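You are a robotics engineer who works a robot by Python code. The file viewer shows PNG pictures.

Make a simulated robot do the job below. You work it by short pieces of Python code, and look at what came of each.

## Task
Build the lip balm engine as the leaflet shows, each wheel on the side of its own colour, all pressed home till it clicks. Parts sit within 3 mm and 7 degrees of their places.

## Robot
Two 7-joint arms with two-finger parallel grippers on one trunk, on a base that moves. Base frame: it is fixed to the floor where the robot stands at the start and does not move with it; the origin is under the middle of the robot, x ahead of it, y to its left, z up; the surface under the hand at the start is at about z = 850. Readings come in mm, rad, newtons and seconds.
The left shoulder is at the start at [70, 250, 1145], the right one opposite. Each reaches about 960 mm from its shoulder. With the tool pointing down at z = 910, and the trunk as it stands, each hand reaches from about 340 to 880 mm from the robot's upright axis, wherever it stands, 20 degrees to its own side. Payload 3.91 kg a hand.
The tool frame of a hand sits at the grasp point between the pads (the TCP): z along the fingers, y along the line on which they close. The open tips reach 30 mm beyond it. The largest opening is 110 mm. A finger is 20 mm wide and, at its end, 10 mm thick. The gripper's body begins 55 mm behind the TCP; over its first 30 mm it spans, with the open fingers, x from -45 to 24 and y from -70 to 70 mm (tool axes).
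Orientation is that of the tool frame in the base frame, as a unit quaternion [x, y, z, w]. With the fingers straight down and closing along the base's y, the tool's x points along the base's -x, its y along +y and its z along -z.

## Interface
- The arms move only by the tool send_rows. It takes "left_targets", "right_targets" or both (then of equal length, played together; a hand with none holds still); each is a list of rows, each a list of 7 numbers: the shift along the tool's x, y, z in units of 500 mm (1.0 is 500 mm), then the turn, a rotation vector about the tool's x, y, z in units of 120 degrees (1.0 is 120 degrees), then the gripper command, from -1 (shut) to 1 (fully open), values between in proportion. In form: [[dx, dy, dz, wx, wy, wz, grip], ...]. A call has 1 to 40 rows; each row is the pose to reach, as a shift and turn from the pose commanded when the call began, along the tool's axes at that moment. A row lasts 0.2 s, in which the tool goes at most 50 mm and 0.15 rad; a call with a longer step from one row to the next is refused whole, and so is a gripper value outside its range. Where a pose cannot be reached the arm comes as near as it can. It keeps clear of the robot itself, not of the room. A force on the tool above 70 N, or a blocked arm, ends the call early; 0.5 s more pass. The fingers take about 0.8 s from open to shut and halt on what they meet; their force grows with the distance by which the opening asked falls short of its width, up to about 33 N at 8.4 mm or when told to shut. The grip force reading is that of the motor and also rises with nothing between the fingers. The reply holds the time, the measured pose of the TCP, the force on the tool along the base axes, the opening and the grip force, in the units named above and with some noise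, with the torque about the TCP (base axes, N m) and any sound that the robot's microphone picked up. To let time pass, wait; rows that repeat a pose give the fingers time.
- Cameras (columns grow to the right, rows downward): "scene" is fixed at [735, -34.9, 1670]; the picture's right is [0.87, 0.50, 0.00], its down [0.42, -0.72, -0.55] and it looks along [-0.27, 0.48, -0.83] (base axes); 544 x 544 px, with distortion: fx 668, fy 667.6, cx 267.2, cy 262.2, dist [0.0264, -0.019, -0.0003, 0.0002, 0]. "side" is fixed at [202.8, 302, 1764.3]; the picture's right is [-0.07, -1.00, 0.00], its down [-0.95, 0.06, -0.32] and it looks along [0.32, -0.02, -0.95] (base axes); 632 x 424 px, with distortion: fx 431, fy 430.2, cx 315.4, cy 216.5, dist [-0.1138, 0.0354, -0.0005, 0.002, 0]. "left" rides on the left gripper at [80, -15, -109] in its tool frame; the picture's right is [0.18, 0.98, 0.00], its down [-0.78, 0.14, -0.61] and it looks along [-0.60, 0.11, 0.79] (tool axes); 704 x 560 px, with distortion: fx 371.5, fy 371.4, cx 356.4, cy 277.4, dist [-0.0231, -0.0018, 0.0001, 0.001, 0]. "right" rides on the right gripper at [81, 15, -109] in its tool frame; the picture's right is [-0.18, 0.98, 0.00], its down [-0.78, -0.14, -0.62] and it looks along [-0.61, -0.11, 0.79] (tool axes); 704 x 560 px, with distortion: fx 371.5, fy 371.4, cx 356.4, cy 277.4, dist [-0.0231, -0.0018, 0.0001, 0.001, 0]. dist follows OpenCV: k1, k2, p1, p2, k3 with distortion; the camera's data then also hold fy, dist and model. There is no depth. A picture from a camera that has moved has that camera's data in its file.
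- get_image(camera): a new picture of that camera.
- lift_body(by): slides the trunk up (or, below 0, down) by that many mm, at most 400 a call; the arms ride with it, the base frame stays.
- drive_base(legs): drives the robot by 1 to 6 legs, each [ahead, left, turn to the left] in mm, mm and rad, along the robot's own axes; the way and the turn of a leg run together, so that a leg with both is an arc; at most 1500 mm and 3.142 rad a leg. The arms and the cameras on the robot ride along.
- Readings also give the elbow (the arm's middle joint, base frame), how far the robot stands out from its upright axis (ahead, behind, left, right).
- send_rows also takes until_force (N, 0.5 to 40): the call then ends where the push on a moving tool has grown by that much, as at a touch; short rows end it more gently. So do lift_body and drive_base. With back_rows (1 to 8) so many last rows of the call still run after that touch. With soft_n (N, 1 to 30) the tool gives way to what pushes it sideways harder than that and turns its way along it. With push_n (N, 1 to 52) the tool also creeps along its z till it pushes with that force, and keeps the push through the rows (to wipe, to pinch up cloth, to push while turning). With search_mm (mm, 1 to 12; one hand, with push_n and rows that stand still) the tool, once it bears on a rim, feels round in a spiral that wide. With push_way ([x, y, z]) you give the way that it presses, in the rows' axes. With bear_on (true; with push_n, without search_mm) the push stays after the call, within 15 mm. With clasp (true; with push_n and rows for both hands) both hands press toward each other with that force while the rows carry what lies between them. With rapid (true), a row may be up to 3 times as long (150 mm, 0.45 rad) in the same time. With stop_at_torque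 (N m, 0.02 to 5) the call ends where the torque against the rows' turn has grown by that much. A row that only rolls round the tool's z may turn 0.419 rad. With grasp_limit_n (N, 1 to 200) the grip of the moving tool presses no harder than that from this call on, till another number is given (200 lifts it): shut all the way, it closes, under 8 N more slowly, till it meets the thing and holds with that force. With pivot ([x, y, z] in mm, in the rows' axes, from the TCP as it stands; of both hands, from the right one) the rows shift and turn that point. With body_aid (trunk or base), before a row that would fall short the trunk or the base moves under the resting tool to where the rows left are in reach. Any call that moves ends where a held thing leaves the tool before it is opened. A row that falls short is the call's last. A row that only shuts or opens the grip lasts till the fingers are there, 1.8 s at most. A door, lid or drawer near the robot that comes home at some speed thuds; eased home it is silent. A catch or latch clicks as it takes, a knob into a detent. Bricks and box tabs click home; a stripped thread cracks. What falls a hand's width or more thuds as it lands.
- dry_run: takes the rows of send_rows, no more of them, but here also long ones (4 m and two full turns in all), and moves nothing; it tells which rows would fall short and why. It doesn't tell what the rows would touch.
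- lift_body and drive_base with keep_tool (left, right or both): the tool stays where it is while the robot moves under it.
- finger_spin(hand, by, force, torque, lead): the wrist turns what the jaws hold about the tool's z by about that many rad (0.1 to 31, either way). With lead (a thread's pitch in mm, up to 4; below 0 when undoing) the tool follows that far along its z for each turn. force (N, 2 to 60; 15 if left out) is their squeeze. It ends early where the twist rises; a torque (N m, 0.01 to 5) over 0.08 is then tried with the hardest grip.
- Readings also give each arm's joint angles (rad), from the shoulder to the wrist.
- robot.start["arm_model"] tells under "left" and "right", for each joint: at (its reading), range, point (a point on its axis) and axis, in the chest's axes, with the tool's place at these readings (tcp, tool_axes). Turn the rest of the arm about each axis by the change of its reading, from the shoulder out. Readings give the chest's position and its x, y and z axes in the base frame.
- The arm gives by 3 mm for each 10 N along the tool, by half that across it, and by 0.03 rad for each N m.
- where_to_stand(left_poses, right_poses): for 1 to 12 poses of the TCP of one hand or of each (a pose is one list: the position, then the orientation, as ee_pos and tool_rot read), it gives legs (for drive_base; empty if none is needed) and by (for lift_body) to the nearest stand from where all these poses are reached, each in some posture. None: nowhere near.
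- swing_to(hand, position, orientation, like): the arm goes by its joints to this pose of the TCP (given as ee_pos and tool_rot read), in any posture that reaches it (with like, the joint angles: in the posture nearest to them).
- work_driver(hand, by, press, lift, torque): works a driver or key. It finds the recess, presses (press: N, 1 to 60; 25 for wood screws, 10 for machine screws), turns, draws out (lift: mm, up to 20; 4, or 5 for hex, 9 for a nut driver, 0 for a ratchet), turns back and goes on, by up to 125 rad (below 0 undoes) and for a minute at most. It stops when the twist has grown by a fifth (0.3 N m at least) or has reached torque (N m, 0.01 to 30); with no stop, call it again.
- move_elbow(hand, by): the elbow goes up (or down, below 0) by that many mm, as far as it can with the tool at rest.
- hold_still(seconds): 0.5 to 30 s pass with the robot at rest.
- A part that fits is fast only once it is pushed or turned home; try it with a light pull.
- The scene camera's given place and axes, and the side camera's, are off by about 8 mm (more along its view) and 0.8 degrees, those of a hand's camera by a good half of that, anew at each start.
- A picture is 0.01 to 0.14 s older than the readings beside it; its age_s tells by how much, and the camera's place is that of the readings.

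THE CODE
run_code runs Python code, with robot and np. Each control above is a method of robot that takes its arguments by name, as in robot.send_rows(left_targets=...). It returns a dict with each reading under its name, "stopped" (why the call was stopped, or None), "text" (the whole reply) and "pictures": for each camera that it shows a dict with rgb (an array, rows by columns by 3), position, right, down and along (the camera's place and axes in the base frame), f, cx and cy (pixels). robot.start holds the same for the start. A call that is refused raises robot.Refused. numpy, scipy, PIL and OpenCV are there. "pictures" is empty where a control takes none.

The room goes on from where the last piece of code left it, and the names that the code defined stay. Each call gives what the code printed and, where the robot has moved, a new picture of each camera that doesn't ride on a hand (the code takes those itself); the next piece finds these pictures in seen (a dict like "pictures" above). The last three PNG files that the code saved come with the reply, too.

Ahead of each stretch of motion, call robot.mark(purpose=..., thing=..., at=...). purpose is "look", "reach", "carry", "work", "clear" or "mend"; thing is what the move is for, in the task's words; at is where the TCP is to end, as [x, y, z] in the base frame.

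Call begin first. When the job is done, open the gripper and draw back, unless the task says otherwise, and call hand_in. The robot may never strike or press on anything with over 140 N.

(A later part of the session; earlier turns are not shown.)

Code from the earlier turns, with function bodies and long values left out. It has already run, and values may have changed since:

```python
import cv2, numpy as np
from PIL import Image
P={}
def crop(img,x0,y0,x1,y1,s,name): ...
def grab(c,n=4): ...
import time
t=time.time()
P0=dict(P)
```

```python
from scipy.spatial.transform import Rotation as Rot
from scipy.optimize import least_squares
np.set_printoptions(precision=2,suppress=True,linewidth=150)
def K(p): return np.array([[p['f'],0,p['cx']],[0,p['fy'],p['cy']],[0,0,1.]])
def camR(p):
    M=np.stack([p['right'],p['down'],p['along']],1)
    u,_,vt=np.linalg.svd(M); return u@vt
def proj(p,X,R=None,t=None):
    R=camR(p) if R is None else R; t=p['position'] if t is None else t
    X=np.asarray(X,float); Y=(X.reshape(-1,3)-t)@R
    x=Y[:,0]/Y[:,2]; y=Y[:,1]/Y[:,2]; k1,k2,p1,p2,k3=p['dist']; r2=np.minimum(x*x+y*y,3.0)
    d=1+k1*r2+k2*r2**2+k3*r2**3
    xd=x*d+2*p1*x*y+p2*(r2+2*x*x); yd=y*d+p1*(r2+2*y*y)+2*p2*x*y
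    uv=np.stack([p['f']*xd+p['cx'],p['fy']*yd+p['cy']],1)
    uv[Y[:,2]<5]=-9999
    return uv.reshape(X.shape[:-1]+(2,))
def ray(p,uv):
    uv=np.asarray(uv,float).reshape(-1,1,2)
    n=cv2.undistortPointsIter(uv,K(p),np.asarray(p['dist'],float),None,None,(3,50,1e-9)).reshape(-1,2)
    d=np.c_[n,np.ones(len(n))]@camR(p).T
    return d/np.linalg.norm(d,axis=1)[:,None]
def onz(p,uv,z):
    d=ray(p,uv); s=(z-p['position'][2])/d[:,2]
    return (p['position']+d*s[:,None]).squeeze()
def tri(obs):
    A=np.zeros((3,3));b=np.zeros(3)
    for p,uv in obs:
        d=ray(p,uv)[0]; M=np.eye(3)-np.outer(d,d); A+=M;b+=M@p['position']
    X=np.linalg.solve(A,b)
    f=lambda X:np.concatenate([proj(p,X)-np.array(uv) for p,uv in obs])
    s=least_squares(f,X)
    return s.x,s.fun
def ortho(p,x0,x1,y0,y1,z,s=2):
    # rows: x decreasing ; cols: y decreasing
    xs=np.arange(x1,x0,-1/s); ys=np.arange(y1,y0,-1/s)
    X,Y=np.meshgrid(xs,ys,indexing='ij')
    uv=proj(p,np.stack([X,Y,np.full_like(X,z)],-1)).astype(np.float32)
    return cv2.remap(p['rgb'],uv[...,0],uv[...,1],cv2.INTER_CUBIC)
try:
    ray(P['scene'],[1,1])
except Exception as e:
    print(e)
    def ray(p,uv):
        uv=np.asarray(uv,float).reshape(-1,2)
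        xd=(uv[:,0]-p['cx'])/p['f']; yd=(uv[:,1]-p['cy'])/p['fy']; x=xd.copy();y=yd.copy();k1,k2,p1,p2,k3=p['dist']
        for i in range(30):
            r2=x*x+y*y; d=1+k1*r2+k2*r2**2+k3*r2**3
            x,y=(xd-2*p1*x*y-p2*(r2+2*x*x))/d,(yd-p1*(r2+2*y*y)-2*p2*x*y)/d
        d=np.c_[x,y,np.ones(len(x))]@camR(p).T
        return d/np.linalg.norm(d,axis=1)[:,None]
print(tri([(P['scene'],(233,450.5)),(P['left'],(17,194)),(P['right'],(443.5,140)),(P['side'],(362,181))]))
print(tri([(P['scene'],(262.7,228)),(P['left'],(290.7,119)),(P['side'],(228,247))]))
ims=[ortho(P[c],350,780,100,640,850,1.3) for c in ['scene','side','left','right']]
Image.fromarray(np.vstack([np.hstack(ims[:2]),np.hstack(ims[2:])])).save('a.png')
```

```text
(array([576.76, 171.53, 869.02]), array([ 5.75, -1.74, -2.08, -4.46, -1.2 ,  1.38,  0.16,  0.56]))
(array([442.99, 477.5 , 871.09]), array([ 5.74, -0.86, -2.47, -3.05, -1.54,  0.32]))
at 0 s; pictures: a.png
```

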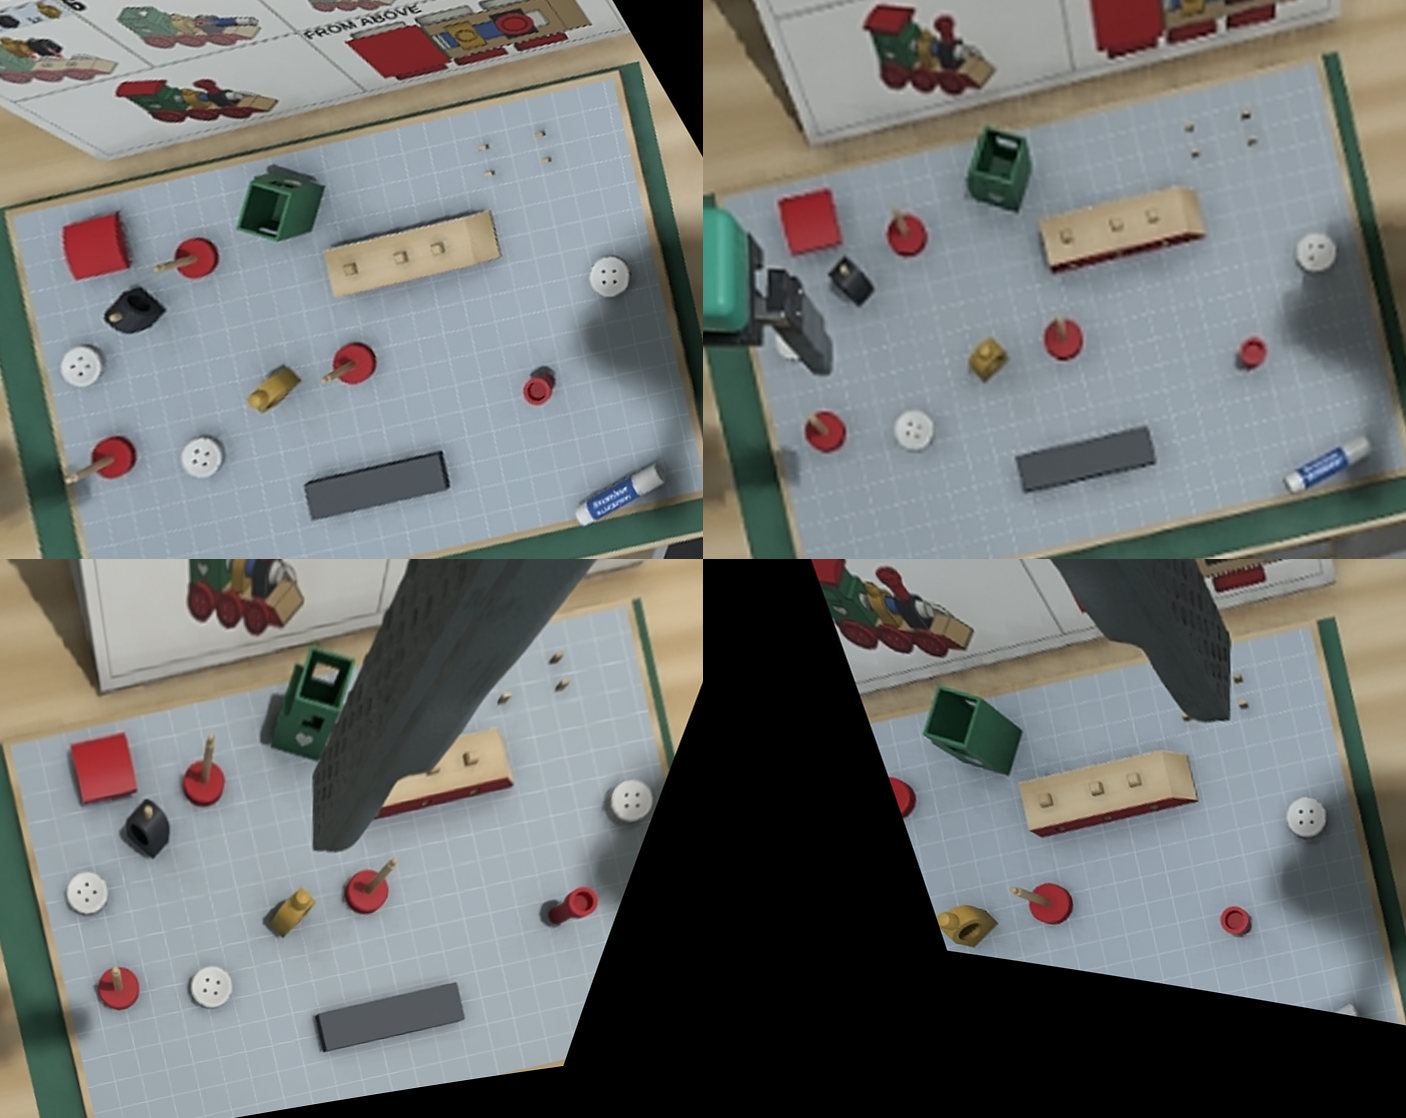

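```python
def uvc(x,y,x0,y0,s): return ((x+.5)/s-.5+x0,(y+.5)/s-.5+y0)
obs={
'btnA':{'scene':uvc(645,946,90,240,4.5),'left':uvc(86,822,0,30,5),'right':uvc(120,702,420,0,5),'side':uvc(1155,309,170,130,6)},
'btnB':{'scene':uvc(199,409,230,160,6),'left':uvc(505,147,190,90,5),'side':uvc(351,704,170,130,6)},
'btnC':{'scene':uvc(611,268,230,160,6),'left':uvc(885,533,190,90,5)},
'ax1':{'scene':uvc(215,790,230,160,6),'left':uvc(828,762,0,30,5),'right':uvc(1113,286,420,0,5)},
'ax2':{'scene':uvc(334,118,230,160,6),'left':uvc(839,268,190,90,5)},
'ax3':{'scene':uvc(774,547,230,160,6),'left':uvc(457,868,190,90,5)},
'fun':{'scene':uvc(487,634,90,240,4.5),'left':uvc(137,525,0,30,5),'right':uvc(352,307,420,0,5),'side':uvc(1048,502,170,130,6)},
'pl1':{'scene':uvc(524,70,90,240,4.5),'left':uvc(1016,96,0,30,5),'side':uvc(585,813,170,130,6)},
'pl2':{'scene':uvc(603,92,90,240,4.5),'left':uvc(1053,262,0,30,5),'side':uvc(565,746,170,130,6)},
'pl3':{'scene':uvc(493,365,90,240,4.5),'left':uvc(531,301,0,30,5),'side':uvc(840,665,170,130,6)},
'pl4':{'scene':uvc(407,342,90,240,4.5),'left':uvc(468,141,0,30,5),'side':uvc(863,738,170,130,6)},
'pin':{'scene':uvc(698,392,230,160,6),'left':uvc(654,728,190,90,5)},
'st1':{'scene':uvc(1000,396,90,240,4.5),'right':uvc(864,349,500,80,8),'side':uvc(654,307,170,130,6)},
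'st3':{'scene':uvc(942,595,90,240,4.5),'right':uvc(400,520,500,80,8),'left':uvc(630,1017,0,30,5)},
}
cams=['scene','side','left','right']; sig={'scene':(8,.8),'side':(8,.8),'left':(4.5,.45),'right':(4.5,.45)}
names=list(obs)
X0=np.array([tri([(P0[c],uv) for c,uv in obs[n].items()])[0] for n in names])
def adj(p,d):
    q=dict(p); R=Rot.from_rotvec(d[3:]).as_matrix()@camR(p)
    q['position']=p['position']+d[:3]; q['right'],q['down'],q['along']=R.T
    return q
def f(x):
    r=[];X=x[24:].reshape(-1,3)
    for i,c in enumerate(cams):
        d=x[6*i:6*i+6]; q=adj(P0[c],d)
        r+=list(d[:3]/sig[c][0]*1.7)+list(np.degrees(d[3:])/sig[c][1]*1.7)
        for j,n in enumerate(names):
            if c in obs[n]: r+=list((proj(q,X[j])-obs[n][c])/0.35)
    return np.array(r)
s=least_squares(f,np.r_[np.zeros(24),X0.ravel()],x_scale='jac')
print(s.cost,len(s.fun))
for i,c in enumerate(cams):
    d=s.x[6*i:6*i+6]; print(c,d[:3],np.degrees(d[3:])); P[c]=adj(P0[c],d)
for n,X in zip(names,s.x[24:].reshape(-1,3)): print(n,X)
ims=[ortho(P[c],300,780,70,660,860,1.2) for c in ['scene','side','left','right']]
Image.fromarray(np.vstack([np.hstack(ims[:2]),np.hstack(ims[2:])])).save('a.png')
```

```text
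10.710057887152225 104
scene [ 1.06  4.58 -3.86] [ 0.23 -0.33 -0.07]
side [-2.28  1.    5.13] [ 0.18  0.01 -0.06]
left [ 0.54 -1.5  -3.26] [ 0.09  0.24 -0.12]
right [-0.16 -0.27  2.86] [ 0.06 -0.18  0.08]
btnA [577.89 174.17 868.39]
btnB [443.51 479.16 869.79]
btnC [511.65 569.38 870.37]
ax1 [513.2  365.52 909.5 ]
ax2 [442.7  546.29 910.9 ]
ax3 [591.65 484.65 910.67]
fun [497.34 222.77 884.65]
pl1 [396.67 396.23 868.63]
pl2 [423.14 401.76 868.91]
pl3 [446.52 301.59 868.75]
pl4 [419.84 295.43 868.34]
pin [554.3  524.55 898.48]
st1 [585.88 362.13 881.22]
st3 [600.9  297.93 881.38]
at 0 s; pictures: a.png
```

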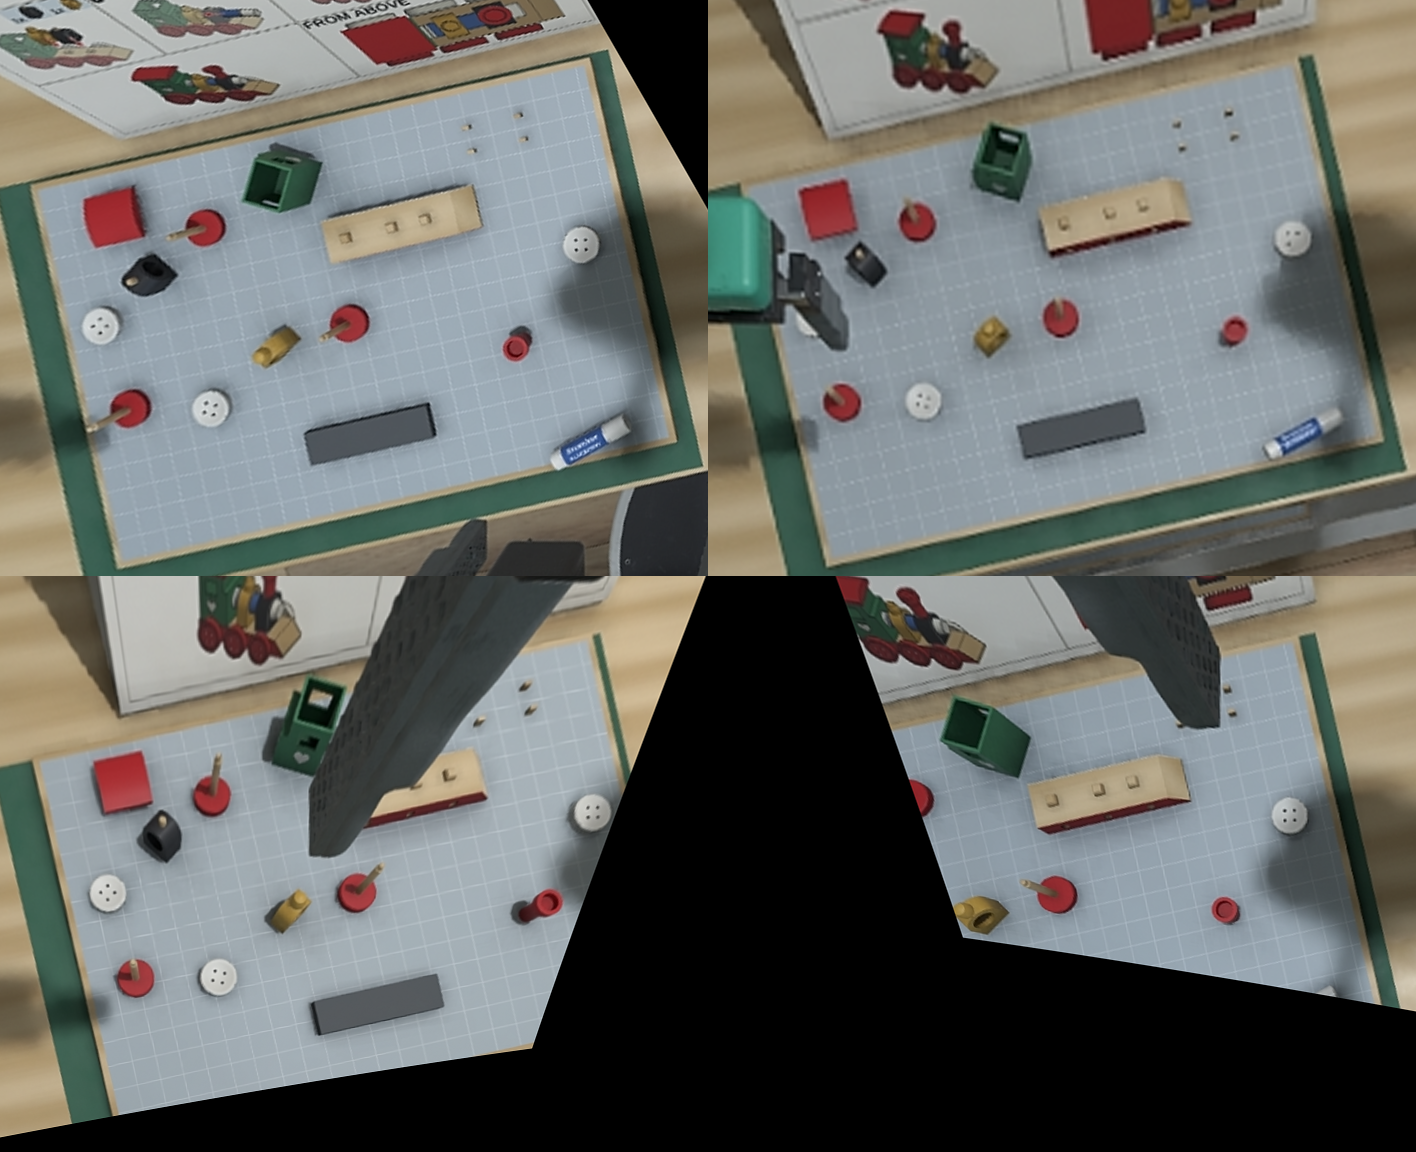

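```python
def matmask(rgb):
    a=rgb.astype(np.float32)+1; r,g,b=a[...,0],a[...,1],a[...,2]
    return (b/r>1.05)&(b/r<1.35)&(g/r>1.02)&(g/r<1.2)&(b/g>0.99)&(g>95)
for c in cams:
    s_=3
    o=ortho(P[c],300,780,70,660,862,s_)
    g=o.astype(np.float32).mean(2)
    m=cv2.erode(matmask(cv2.GaussianBlur(o,(0,0),2)).astype(np.uint8),np.ones((21,21),np.uint8))>0
    rid=(cv2.GaussianBlur(g,(0,0),1.5)-cv2.GaussianBlur(g,(0,0),6))*m
    ii,jj=np.nonzero(rid>1); w=rid[ii,jj]; X=780-ii/s_-500; Y=660-jj/s_-360
    best=[]
    for fam in (0,1):
        b=(0,)
        for a in np.radians(np.arange(11,15,.1)):
            u=X*np.cos(a)+Y*np.sin(a) if fam==0 else -X*np.sin(a)+Y*np.cos(a)
            for pt in np.arange(19,21.5,.05):
                z=(w*np.exp(2j*np.pi*u/pt)).sum()/w.sum()
                if abs(z)>b[0]: b=(abs(z),np.degrees(a),pt,np.angle(z)/2/np.pi*pt)
        best.append(np.array(b))
    print(c,best)
```

```text
scene [array([ 0.41, 12.8 , 19.95, -0.07]), array([ 0.37, 12.8 , 19.9 , -5.63])]
side [array([ 0.42, 12.7 , 19.95,  0.32]), array([ 0.36, 12.8 , 19.9 , -5.48])]
left [array([ 0.43, 12.6 , 19.95,  0.31]), array([ 0.35, 12.7 , 19.9 , -5.64])]
right [array([ 0.42, 12.6 , 19.85,  0.4 ]), array([ 0.39, 12.8 , 19.85, -6.04])]
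at 0 s; pictures: none, as the robot has not moved
```

```python
from scipy.ndimage import map_coordinates, gaussian_filter1d
def Rz(a): return Rot.from_euler('z',a).as_matrix()
MAT={'a':np.radians(12.75),'o':None,'pu':20.,'pv':20.}
MAT['o']=np.array([500,360,862.])+Rz(MAT['a'])@np.array([0.2,-5.6,0])
def m2b(X): return np.asarray(X,float)@Rz(MAT['a']).T+MAT['o']
def b2m(X): return (np.asarray(X,float)-MAT['o'])@Rz(MAT['a'])
def setpose(p,R,t):
    q=dict(p); q['position']=np.array(t,float); q['right'],q['down'],q['along']=R.T; return q
def tomat(p): return setpose(p,Rz(MAT['a']).T@camR(p),b2m(p['position']))
def gridobs(q,rng=4.):
    g=q['rgb'].astype(np.float32).mean(2); H,W=g.shape
    a=cv2.GaussianBlur(q['rgb'],(0,0),1).astype(np.float32)+1
    mm=((a[...,2]/a[...,0]>1.03)&(a[...,2]/a[...,0]<1.35)&(a[...,1]/a[...,0]<1.2)&(a[...,1]/a[...,0]>1.01)&(a[...,2]/a[...,1]>0.98)&(a[...,1]>92)).astype(np.float32)
    out=[]; off=np.arange(-rng-2,rng+2.01,.2); al=np.linspace(-3,3,9)
    for fam in (0,1):
        for k in (range(-7,8) if fam==0 else range(-11,12)):
            for c in (np.arange(-225,226,10) if fam==0 else np.arange(-145,146,10)):
                A,O=np.meshgrid(al+c,off+20*k)
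                X=np.stack([O,A,0*A],-1) if fam==0 else np.stack([A,O,0*A],-1)
                uv=proj(q,X)
                if uv.min()<2 or uv[...,0].max()>W-3 or uv[...,1].max()>H-3: continue
                co=[uv[...,1],uv[...,0]]
                if map_coordinates(mm,co,order=0).mean()<.99: continue
                pr=map_coordinates(g,co,order=1).mean(1)
                pxmm=np.linalg.norm(uv[-1,4]-uv[0,4])/(off[-1]-off[0])
                if pr.max()-pr.min()>45: continue
                pr=pr-np.polyval(np.polyfit(off,pr,1),off)
                sg=max(.35,.6/pxmm)/.2
                r=gaussian_filter1d(pr,sg,mode='nearest')-gaussian_filter1d(pr,sg*3,mode='nearest')
                i=np.argmax(r[10:-10])+10
                if r[i]<1.2 or i<=10 or i>=len(r)-11: continue
                d=off[i]+.2*.5*(r[i-1]-r[i+1])/(r[i-1]-2*r[i]+r[i+1])
                Xp=[20*k+d,c,0] if fam==0 else [c,20*k+d,0]
                out.append([*proj(q,Xp),fam,k,pxmm])
    return np.array(out)
def gridres(q,G,pu=20.,pv=20.):
    X=onz(q,G[:,:2],0.)
    return np.where(G[:,2]==0,X[:,0]-pu*G[:,3],X[:,1]-pv*G[:,3])*G[:,4]
def gridfit(q,rngs=(5,2),verbose=True,ps=(10,1.)):
    q0=q
    for rg in rngs:
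        G=gridobs(q,rg)
        s=least_squares(lambda d:np.r_[gridres(adj(q0,d),G)/.2,d[:3]/ps[0],np.degrees(d[3:])/ps[1]],np.zeros(6),loss='soft_l1',x_scale=[1,1,1,.003,.003,.003])
        q=adj(q0,s.x)
    r=gridres(q,G); q['G']=G[abs(r)<.6]
    if verbose: print('grid n',len(G),'med',np.median(abs(r)).round(3),'shift',s.x[:3],np.degrees(s.x[3:]))
    return q
Q={c:gridfit(tomat(P[c])) for c in cams}
for n in names:
    X,r=tri([(Q[c],uv) for c,uv in obs[n].items()]); print(n,X,r)
def show(q,u0,u1,v0,v1,z,s=2): return ortho(q,u0,u1,v0,v1,z,s)
ims=[show(Q[c],-170,170,-250,250,0,1.5) for c in cams]
Image.fromarray(np.vstack([np.hstack(ims[:2]),np.hstack(ims[2:])])).save('a.png')
```

```text
grid n 917 med 0.077 shift [ 0.36 -2.29  2.  ] [ 0.06  0.02 -0.09]
grid n 846 med 0.088 shift [3.7 3.5 7.3] [-0.2   0.35 -0.02]
grid n 794 med 0.098 shift [0.64 2.76 2.1 ] [-0.2   0.22  0.02]
grid n 474 med 0.051 shift [-1.57  1.28  5.02] [-0.34 -0.04  0.02]
btnA [  34.99 -193.76    6.95] [ 0.07 -0.   -0.03  0.02 -0.07 -0.16 -0.08 -0.2 ]
btnB [-29.08 135.3    7.01] [-0.04  0.05 -0.03 -0.03 -0.15 -0.08]
btnC [ 57.81 208.84   7.15] [ 0.05 -0.03 -0.03 -0.04]
ax1 [13.91  8.68 47.74] [ 0.14 -0.52 -0.   -0.07 -0.31  0.05]
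ax2 [-14.82 201.56  47.99] [-0.14  0.05  0.05  0.08]
ax3 [117.53 107.94  47.86] [-0.05  0.02  0.03  0.04]
fun [ -33.25 -128.13   23.19] [-0.15 -0.04  0.04  0.    0.04  0.21  0.03  0.27]
pl1 [-93.47  64.24   6.36] [-0.44  0.07 -0.    0.43 -0.21  0.65]
pl2 [-66.25  63.8    6.55] [-0.27 -0.01  0.12  0.1   0.11 -0.11]
pl3 [-65.54 -39.71   6.88] [-0.28 -0.03  0.11  0.11  0.08 -0.1 ]
pl4 [-93.09 -39.84   6.58] [-0.22  0.01  0.08 -0.08 -0.08 -0.46]
pin [ 89.75 155.39  35.51] [-0.09  0.04  0.04  0.06]
st1 [ 84.45 -11.01  19.32] [ 0.08 -0.23 -0.18 -0.03  0.01 -0.04]
st3 [ 85.03 -77.3   19.5 ] [ 0.12 -0.28 -0.16  0.25 -0.02 -0.28]
at 0 s; pictures: a.png
```

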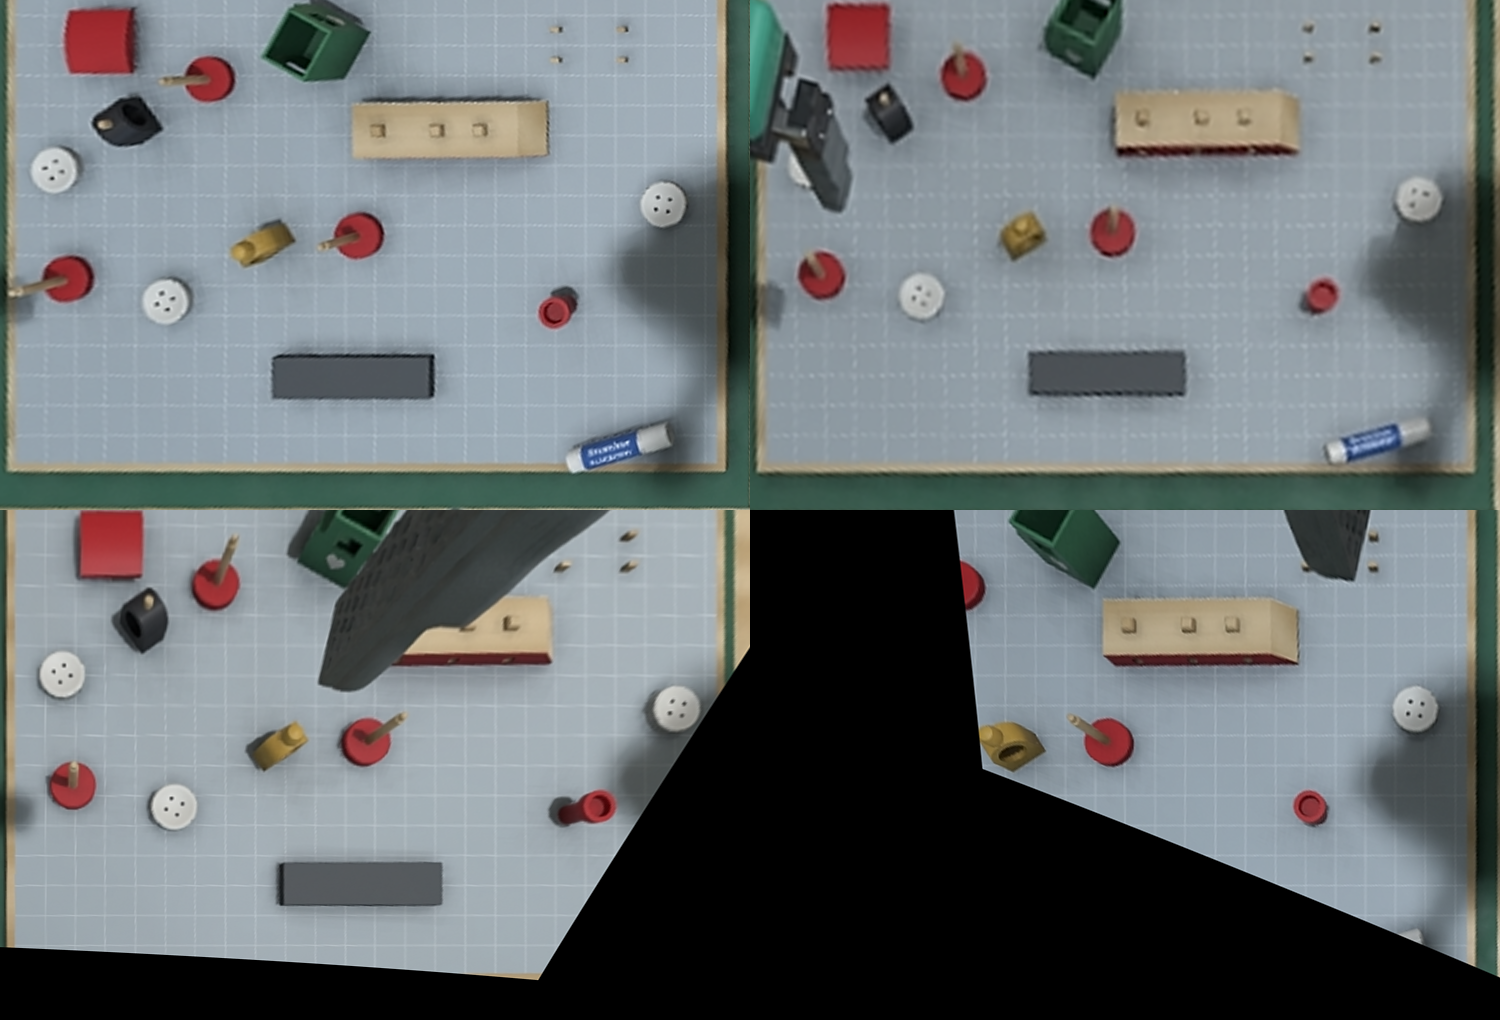

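```python
def plane(q,O,ex,ey,x0,x1,y0,y1,s=8,tick=10,gain=1.,lines=True):
    xs=x0+(np.arange(int((x1-x0)*s))+.0)/s; ys=y1-(np.arange(int((y1-y0)*s))+.0)/s
    X,Y=np.meshgrid(xs,ys)
    W=np.array(O,float)+X[...,None]*np.array(ex,float)+Y[...,None]*np.array(ey,float)
    uv=proj(q,W).astype(np.float32)
    im=cv2.remap(q['rgb'],uv[...,0],uv[...,1],cv2.INTER_CUBIC)
    if gain!=1: im=(255*(im/255.)**(1/gain)).astype(np.uint8)
    ov=im.copy()
    for x in np.arange(np.ceil(x0/tick)*tick,x1,tick):
        c=int(round((x-x0)*s)); cv2.line(ov,(c,0),(c,im.shape[0] if lines else 8),(0,255,255),1)
    for y in np.arange(np.ceil(y0/tick)*tick,y1,tick):
        c=int(round((y1-y)*s)); cv2.line(ov,(0,c),(im.shape[1] if lines else 8,c),(0,255,255),1)
    im=cv2.addWeighted(im,.7,ov,.3,0)
    for x in np.arange(np.ceil(x0/tick)*tick,x1,tick): cv2.putText(im,'%g'%x,(int((x-x0)*s)+2,11),0,.38,(255,255,0),1)
    for y in np.arange(np.ceil(y0/tick)*tick,y1,tick): cv2.putText(im,'%g'%y,(1,int((y1-y)*s)-2),0,.38,(255,255,0),1)
    return im
def top(q,u,v,z,r=25,s=8,**k): return plane(q,[u,v,z],[0,-1,0],[1,0,0],-r,r,-r,r,s,**k)
def save(rows,name='a.png'):
    if isinstance(rows,np.ndarray): rows=[[rows]]
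    rs=[]
    for r in rows:
        h=max(i.shape[0] for i in r); rs.append(np.hstack([np.pad(i,((0,h-i.shape[0]+2),(0,2),(0,0))) for i in r]))
    w=max(i.shape[1] for i in rs)
    Image.fromarray(np.vstack([np.pad(i,((0,0),(0,w-i.shape[1]),(0,0))) for i in rs])).save(name)
T=lambda **k: tri([(Q[c],uv) for c,uv in k.items()])
print('rear top near',T(scene=uvc(957,337,90,240,4.5),right=uvc(981,171,500,80,8)))
print('rear top far',T(scene=uvc(1073,365,90,240,4.5),right=uvc(977,410,500,80,8)))
print('front top near',T(scene=uvc(860,661,90,240,4.5),right=uvc(213,466,500,80,8)))
print('front top far',T(scene=uvc(983,690,90,240,4.5),right=uvc(250,680,500,80,8)))
print('rear bottom near',onz(Q['right'],uvc(920,144,500,80,8),0),'front bottom near',onz(Q['right'],uvc(84,468,500,80,8),0))
save([[plane(Q['right'],[67,0,0],[0,-1,0],[0,0,1],-20,130,-10,30,9,gain=1.6)],[plane(Q['left'],[67,0,0],[0,-1,0],[0,0,1],-20,130,-10,30,9,gain=1.6)],[plane(Q['right'],[0,0,19.4],[0,-1,0],[1,0,0],-20,130,60,110,9)]],'a.png')
save([[top(Q[c],u,v,z,22,7) for c in cams] for u,v,z in [(13.9,8.7,6),(35,-193.8,7),(-33.2,-128.1,23.2),(-29.1,135.3,7)]],'b.png')
```

```text
rear top near (array([66.59,  7.44, 14.36]), array([ 0.13, -0.41, -0.31, -0.02]))
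rear top far (array([102.3,   6.8,  15.9]), array([-0.03,  0.1 ,  0.08,  0.  ]))
front top near (array([  67.95, -101.16,   14.25]), array([ 0.13, -0.24, -0.24, -0.02]))
front top far (array([ 103.33, -100.71,   16.88]), array([ 0.03, -0.05, -0.05, -0.01]))
rear bottom near [65.9   6.81  0.  ] front bottom near [  67.31 -115.58    0.  ]
at 0 s; pictures: a.png, b.png
```

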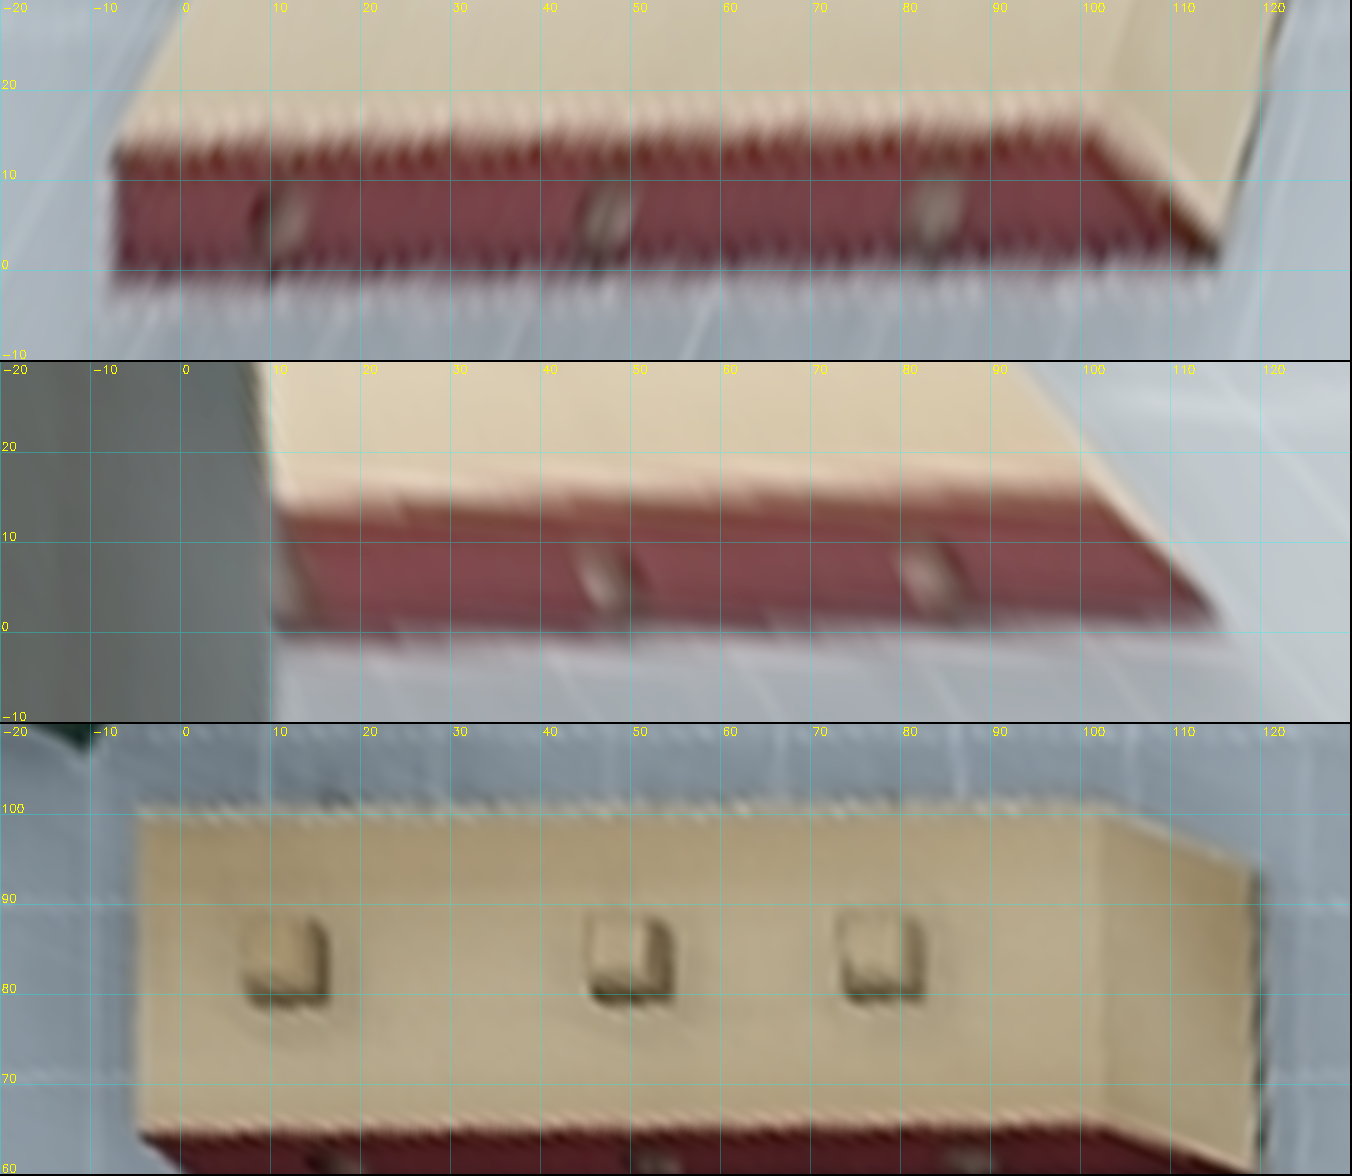

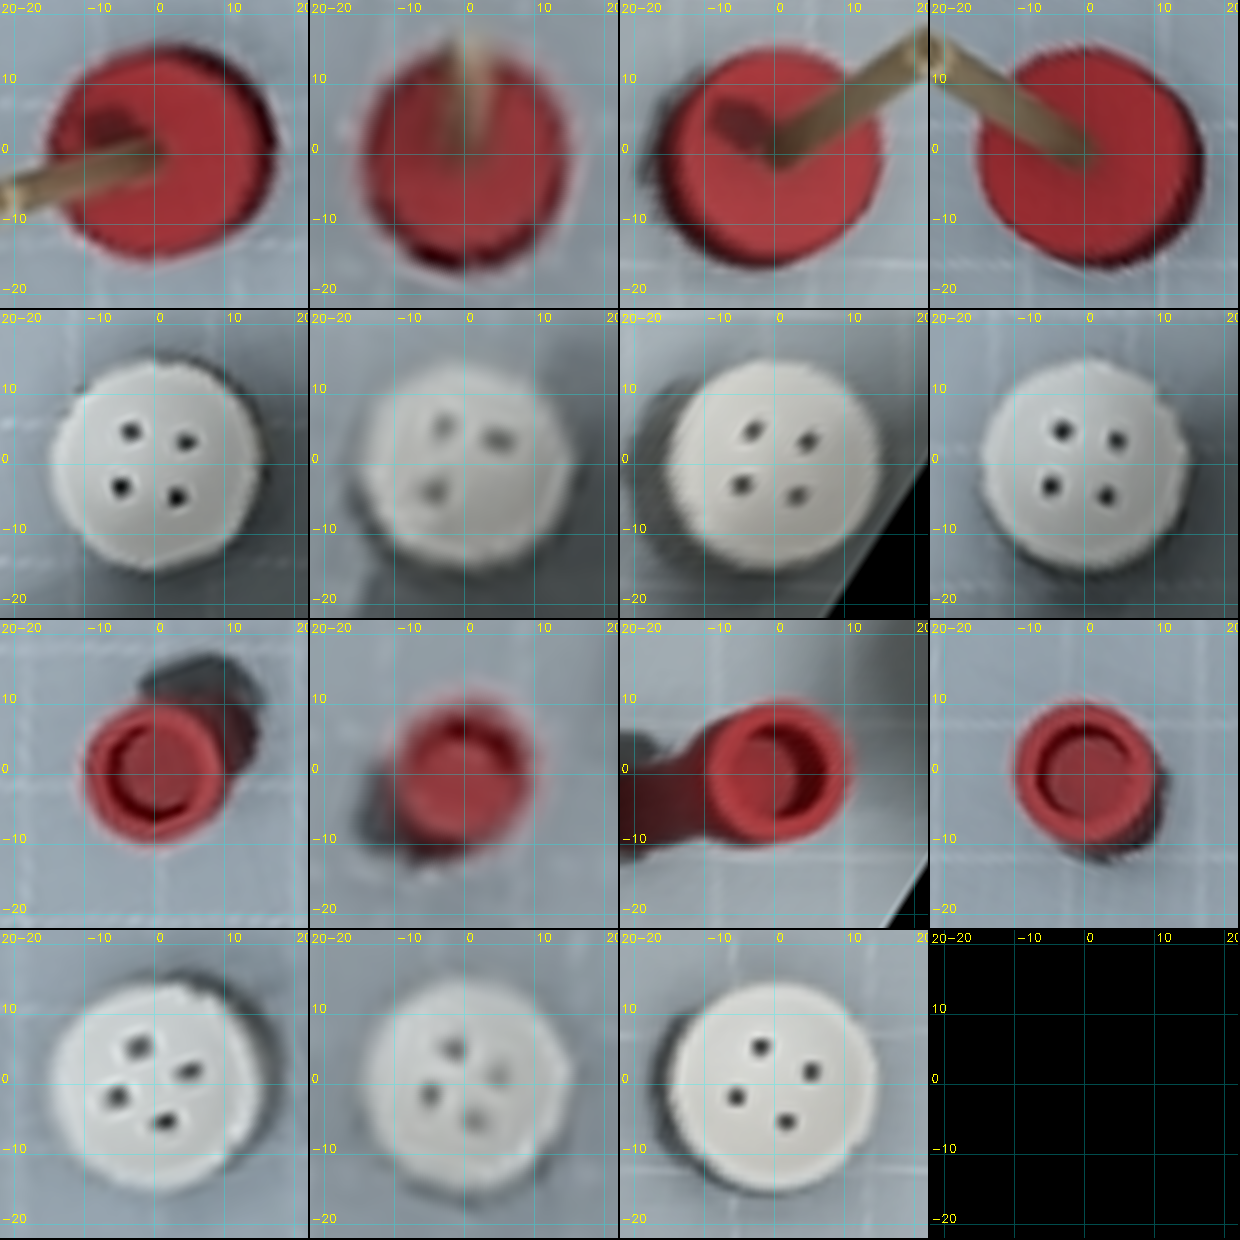

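```python
for i in range(3):
    r=robot.get_image(camera='left'); print(list(r.keys()), r['pictures']['left']['position'], r['pictures']['left']['along'].round(4).tolist())
save([[top(Q[c],u,v,z,32,5.5,gain=1.4) for c in cams] for u,v,z in [(143,32,44),(10,68,0),(89.7,155.4,0),(143,178,8)]],'a.png')
save([[top(Q[c],-125,-168,8,50,6) for c in cams[:2]]],'b.png')
# leaflet corners
A,r=T(scene=uvc(248,297,360,180,4),side=uvc(302,797,135,0,5),left=uvc(750,1008,190,90,5));print(A,r)
B,r=T(side=uvc(1138,568,135,0,5),right=(703-uvc(1352,908,0,120,5)[0],559-uvc(1352,908,0,120,5)[1]));print(B,r)
C,r=T(side=uvc(200,463,135,0,5),scene=uvc(614,127,360,180,4));print(C,r)
ex=(B-A)/np.linalg.norm(B-A); ey=C-A; ey-=ex*(ey@ex); ey/=np.linalg.norm(ey); print(ex,ey)
LEAF=(A,ex,ey)
save([[plane(Q['scene'],A,ex,ey,0,400,0,260,3.6,tick=1000)]],'c.png')
```

```text
['stopped', 'text', 'taken', 'pictures'] [ 333.6  526.5 1259.4] [0.6044, 0.1099, -0.789]
['stopped', 'text', 'taken', 'pictures'] [ 333.6  526.5 1259.4] [0.6044, 0.1099, -0.789]
['stopped', 'text', 'taken', 'pictures'] [ 333.6  526.5 1259.4] [0.6044, 0.1099, -0.789]
[205.51 166.67  -4.48] [ 0.05  0.21 -0.77  0.58 -0.37  0.19]
[ 209.24 -254.49   -1.72] [ 0.07 -0.21  0.03 -0.14]
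[291.89 153.39 146.31] [-0.12 -0.11 -0.08  0.06]
[ 0.01 -1.    0.01] [0.5  0.01 0.87]
at 0 s; pictures: a.png, b.png, c.png
```

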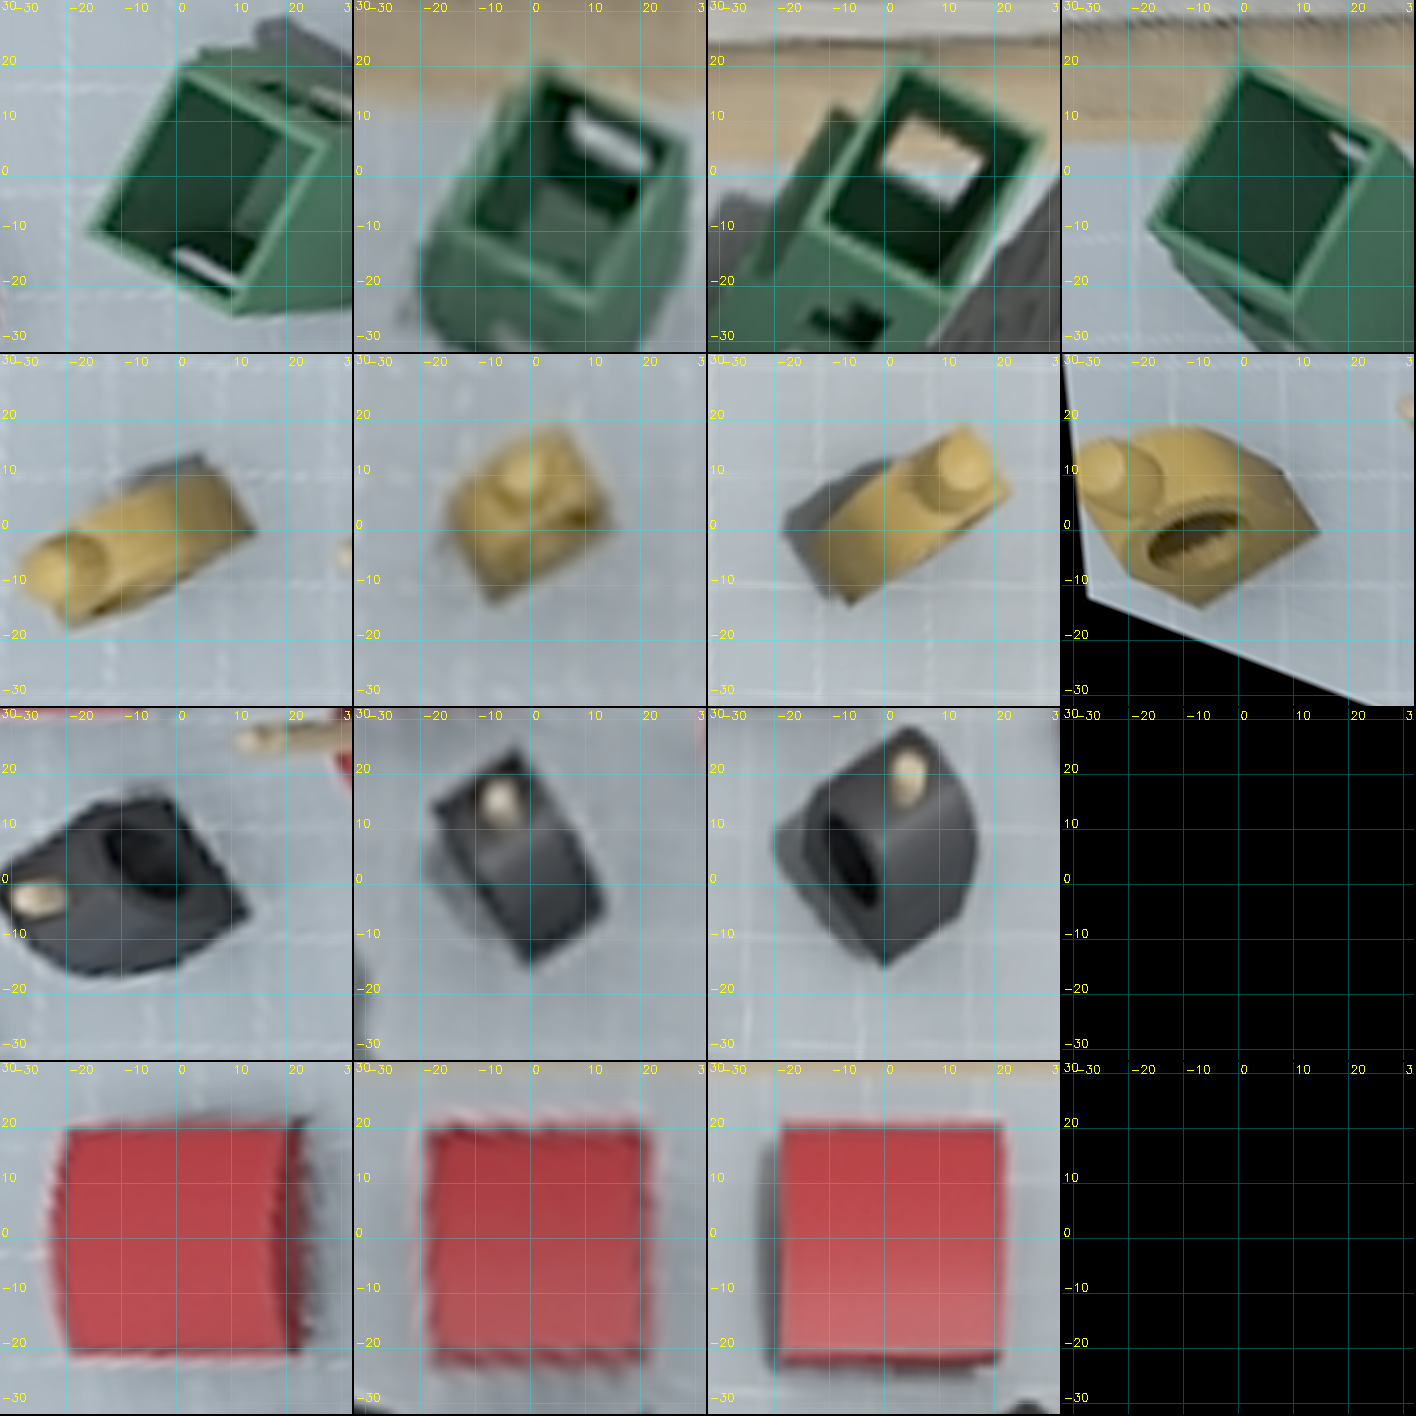

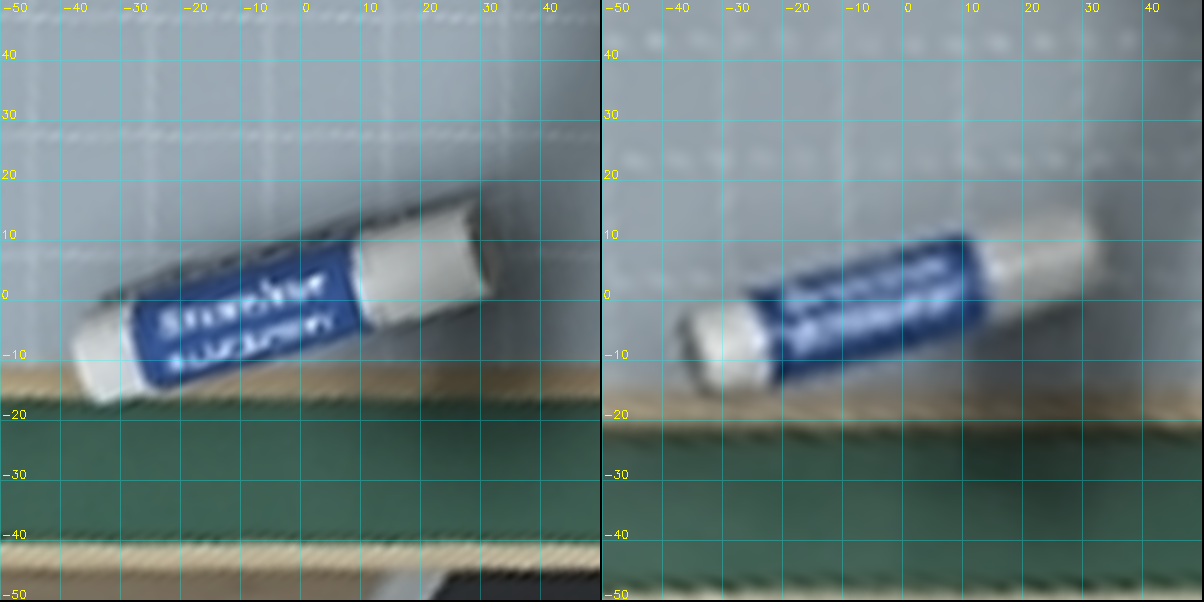

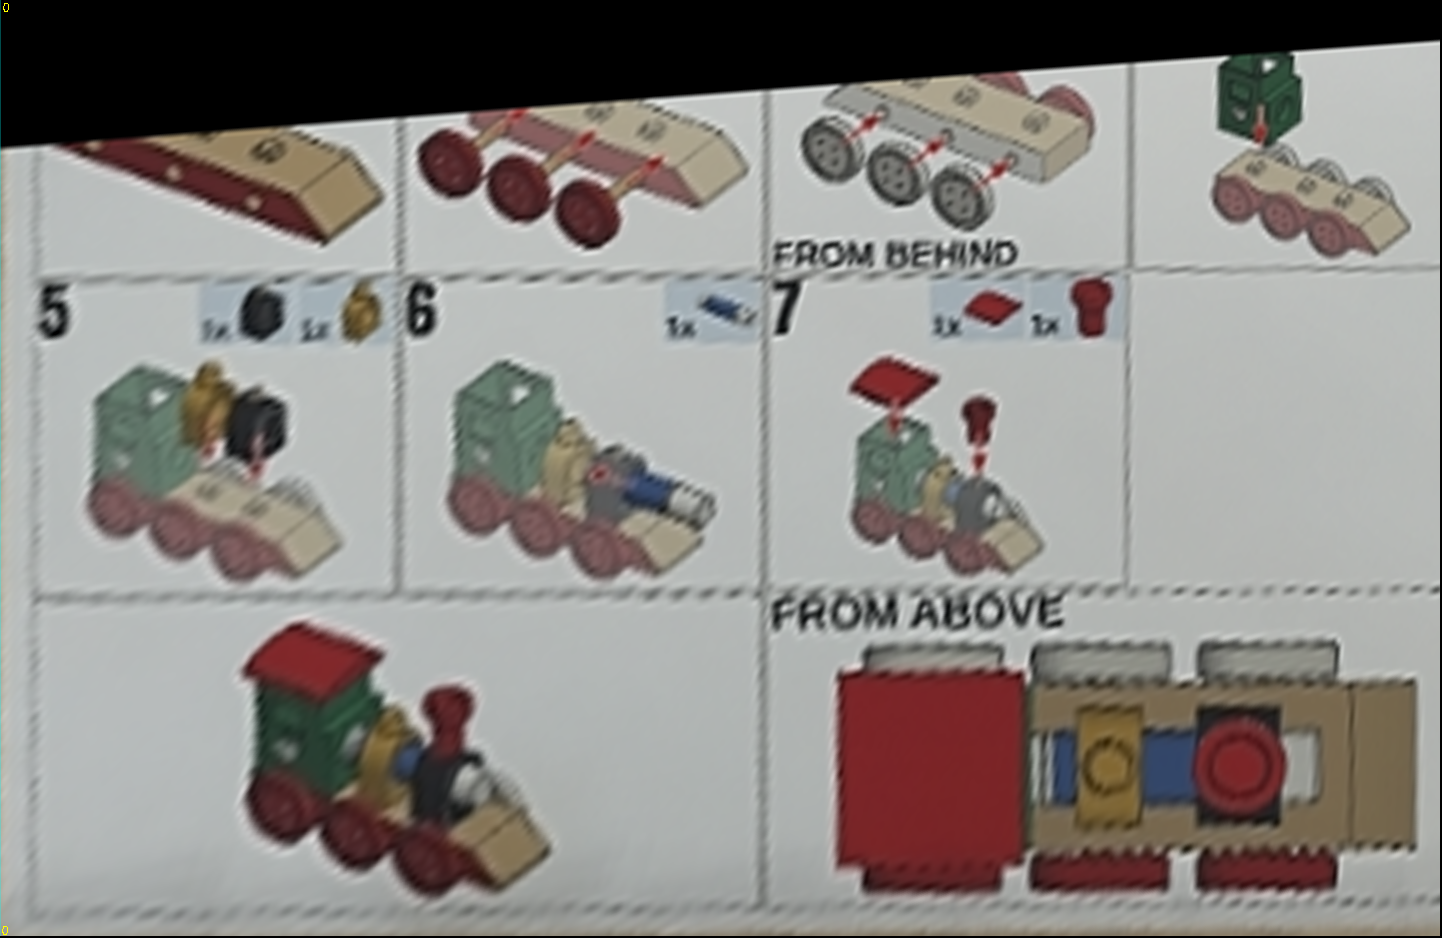

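```python
AM=robot.start['arm_model']
def fk(h,q,full=False):
    m=AM[h]; R=np.eye(3); t=np.zeros(3); pts=[]
    for i in range(7):
        a=np.array(m['axis'][i]); a/=np.linalg.norm(a); p=np.array(m['point'][i])
        pts.append(R@p+t)
        Ri=Rot.from_rotvec(a*(q[i]-m['at'][i])).as_matrix()
        t=t+R@(p-Ri@p); R=R@Ri
    Rt=R@np.array(m['tool_axes']).T; pt=R@np.array(m['tcp'])+t
    return (pt,Rt,np.array(pts)) if full else (pt,Rt)
def ik(h,p,R,q0,wq=.3):
    rg=np.array(AM[h]['range']); mid=rg.mean(1); hw=(rg[:,1]-rg[:,0])/2
    def f(q):
        pt,Rt=fk(h,q)
        return np.r_[pt-p,300*Rot.from_matrix(Rt@R.T).as_rotvec(),wq*(q-q0),.6*((q-mid)/hw)**4]
    s=least_squares(f,np.clip(q0,rg[:,0]+.03,rg[:,1]-.03),bounds=(rg[:,0]+.02,rg[:,1]-.02),max_nfev=60)
    return s.x,np.linalg.norm(s.fun[:6])
D=np.diag([-1.,1,-1])
def Rx(a): return Rot.from_euler('x',a).as_matrix()
def Ry(a): return Rot.from_euler('y',a).as_matrix()
rad=np.radians
def down(yaw=0,tilt=0):
    # yaw about vertical from default (camera toward robot); tilt>0: fingers swing toward the camera's side (camera goes on top)
    return Rz(rad(yaw))@D@Ry(rad(tilt))
from scipy.spatial.transform import Slerp
def simpath(h,poses,chest,q=None,n=6):
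    q=np.array(AM[h]['at']) if q is None else np.array(q)
    p0,R0=fk(h,q)
    for name,p,R in poses:
        p=np.array(p,float)-chest; sl=Slerp([0,1],Rot.from_matrix([R0,R])); em=0
        for s in np.linspace(0,1,n+1)[1:]:
            q,e=ik(h,p0+(p-p0)*s,sl(s).as_matrix(),q); em=max(e,em)
        print(h,name,q,'err',round(e,1),round(em,1),'elbow',fk(h,q,1)[2][3]+chest); p0,R0=p,R
    return q
chest=np.array([-555,-20,283.])
RA=down(-90,35); print(RA)
RAh=Ry(rad(-90))@RA; print(RAh)
simpath('right',[('pick',[85,-95,32],RA),('hand',[-20,-60,150],RAh),('down',[35,-194,35],down(0))],chest)
simpath('left',[('hand',[0,0,165],down(90)),('R3',[100,108,45],down(0)),('R2',[-15,202,45],down(0)),('R1',[14,9,45],down(90))],chest)
simpath('left',[('hand',[0,0,165],down(-90)),('R3',[100,108,45],down(0)),('R2',[-15,202,45],down(0)),('R1',[14,9,45],down(-90))],chest)
```

```text
[[-0.    1.   -0.  ]
 [ 0.82  0.    0.57]
 [ 0.57  0.   -0.82]]
[[-0.57  0.    0.82]
 [ 0.82  0.    0.57]
 [-0.    1.   -0.  ]]
right pick [ 1.4   0.61 -1.57  1.52 -1.28  1.01 -0.79] err 0.0 0.0 elbow [-153.63 -484.64  226.6 ]
right hand [ 0.13  0.03 -0.36  2.29 -2.79  0.85 -1.73] err 0.0 0.0 elbow [-415.14 -278.48 -110.61]
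right down [ 1.48  0.67 -1.61  1.72 -1.65  1.5  -2.09] err 0.0 0.0 elbow [-163.94 -505.23  254.26]
left hand [-1.13  2.55  1.25  1.92  1.89 -1.24  2.81] err 89.6 89.6 elbow [-176.98  436.01  425.03]
left R3 [-1.13  2.55  0.89  1.73  1.89 -0.99  0.94] err 85.3 85.3 elbow [-176.05  438.84  418.61]
left R2 [-1.08  2.48  0.77  1.91  1.82 -1.01  1.02] err 0.0 66.0 elbow [-196.75  461.93  426.61]
left R1 [-1.13  2.55  0.99  1.96  1.8  -0.97  2.79] err 116.9 116.9 elbow [-176.14  437.88  420.31]
left hand [-1.13  2.55  1.25  1.92  1.89 -1.24 -0.33] err 89.5 89.5 elbow [-176.98  436.01  425.03]
left R3 [-1.13  2.55  0.89  1.73  1.89 -0.99  0.94] err 85.3 85.3 elbow [-176.05  438.84  418.61]
left R2 [-1.08  2.48  0.77  1.91  1.82 -1.01  1.02] err 0.0 66.0 elbow [-196.75  461.93  426.61]
left R1 [-1.13  2.55  0.99  1.96  1.8  -0.97 -0.35] err 116.8 116.8 elbow [-176.14  437.89  420.31]
at 0 s; pictures: none, as the robot has not moved
```

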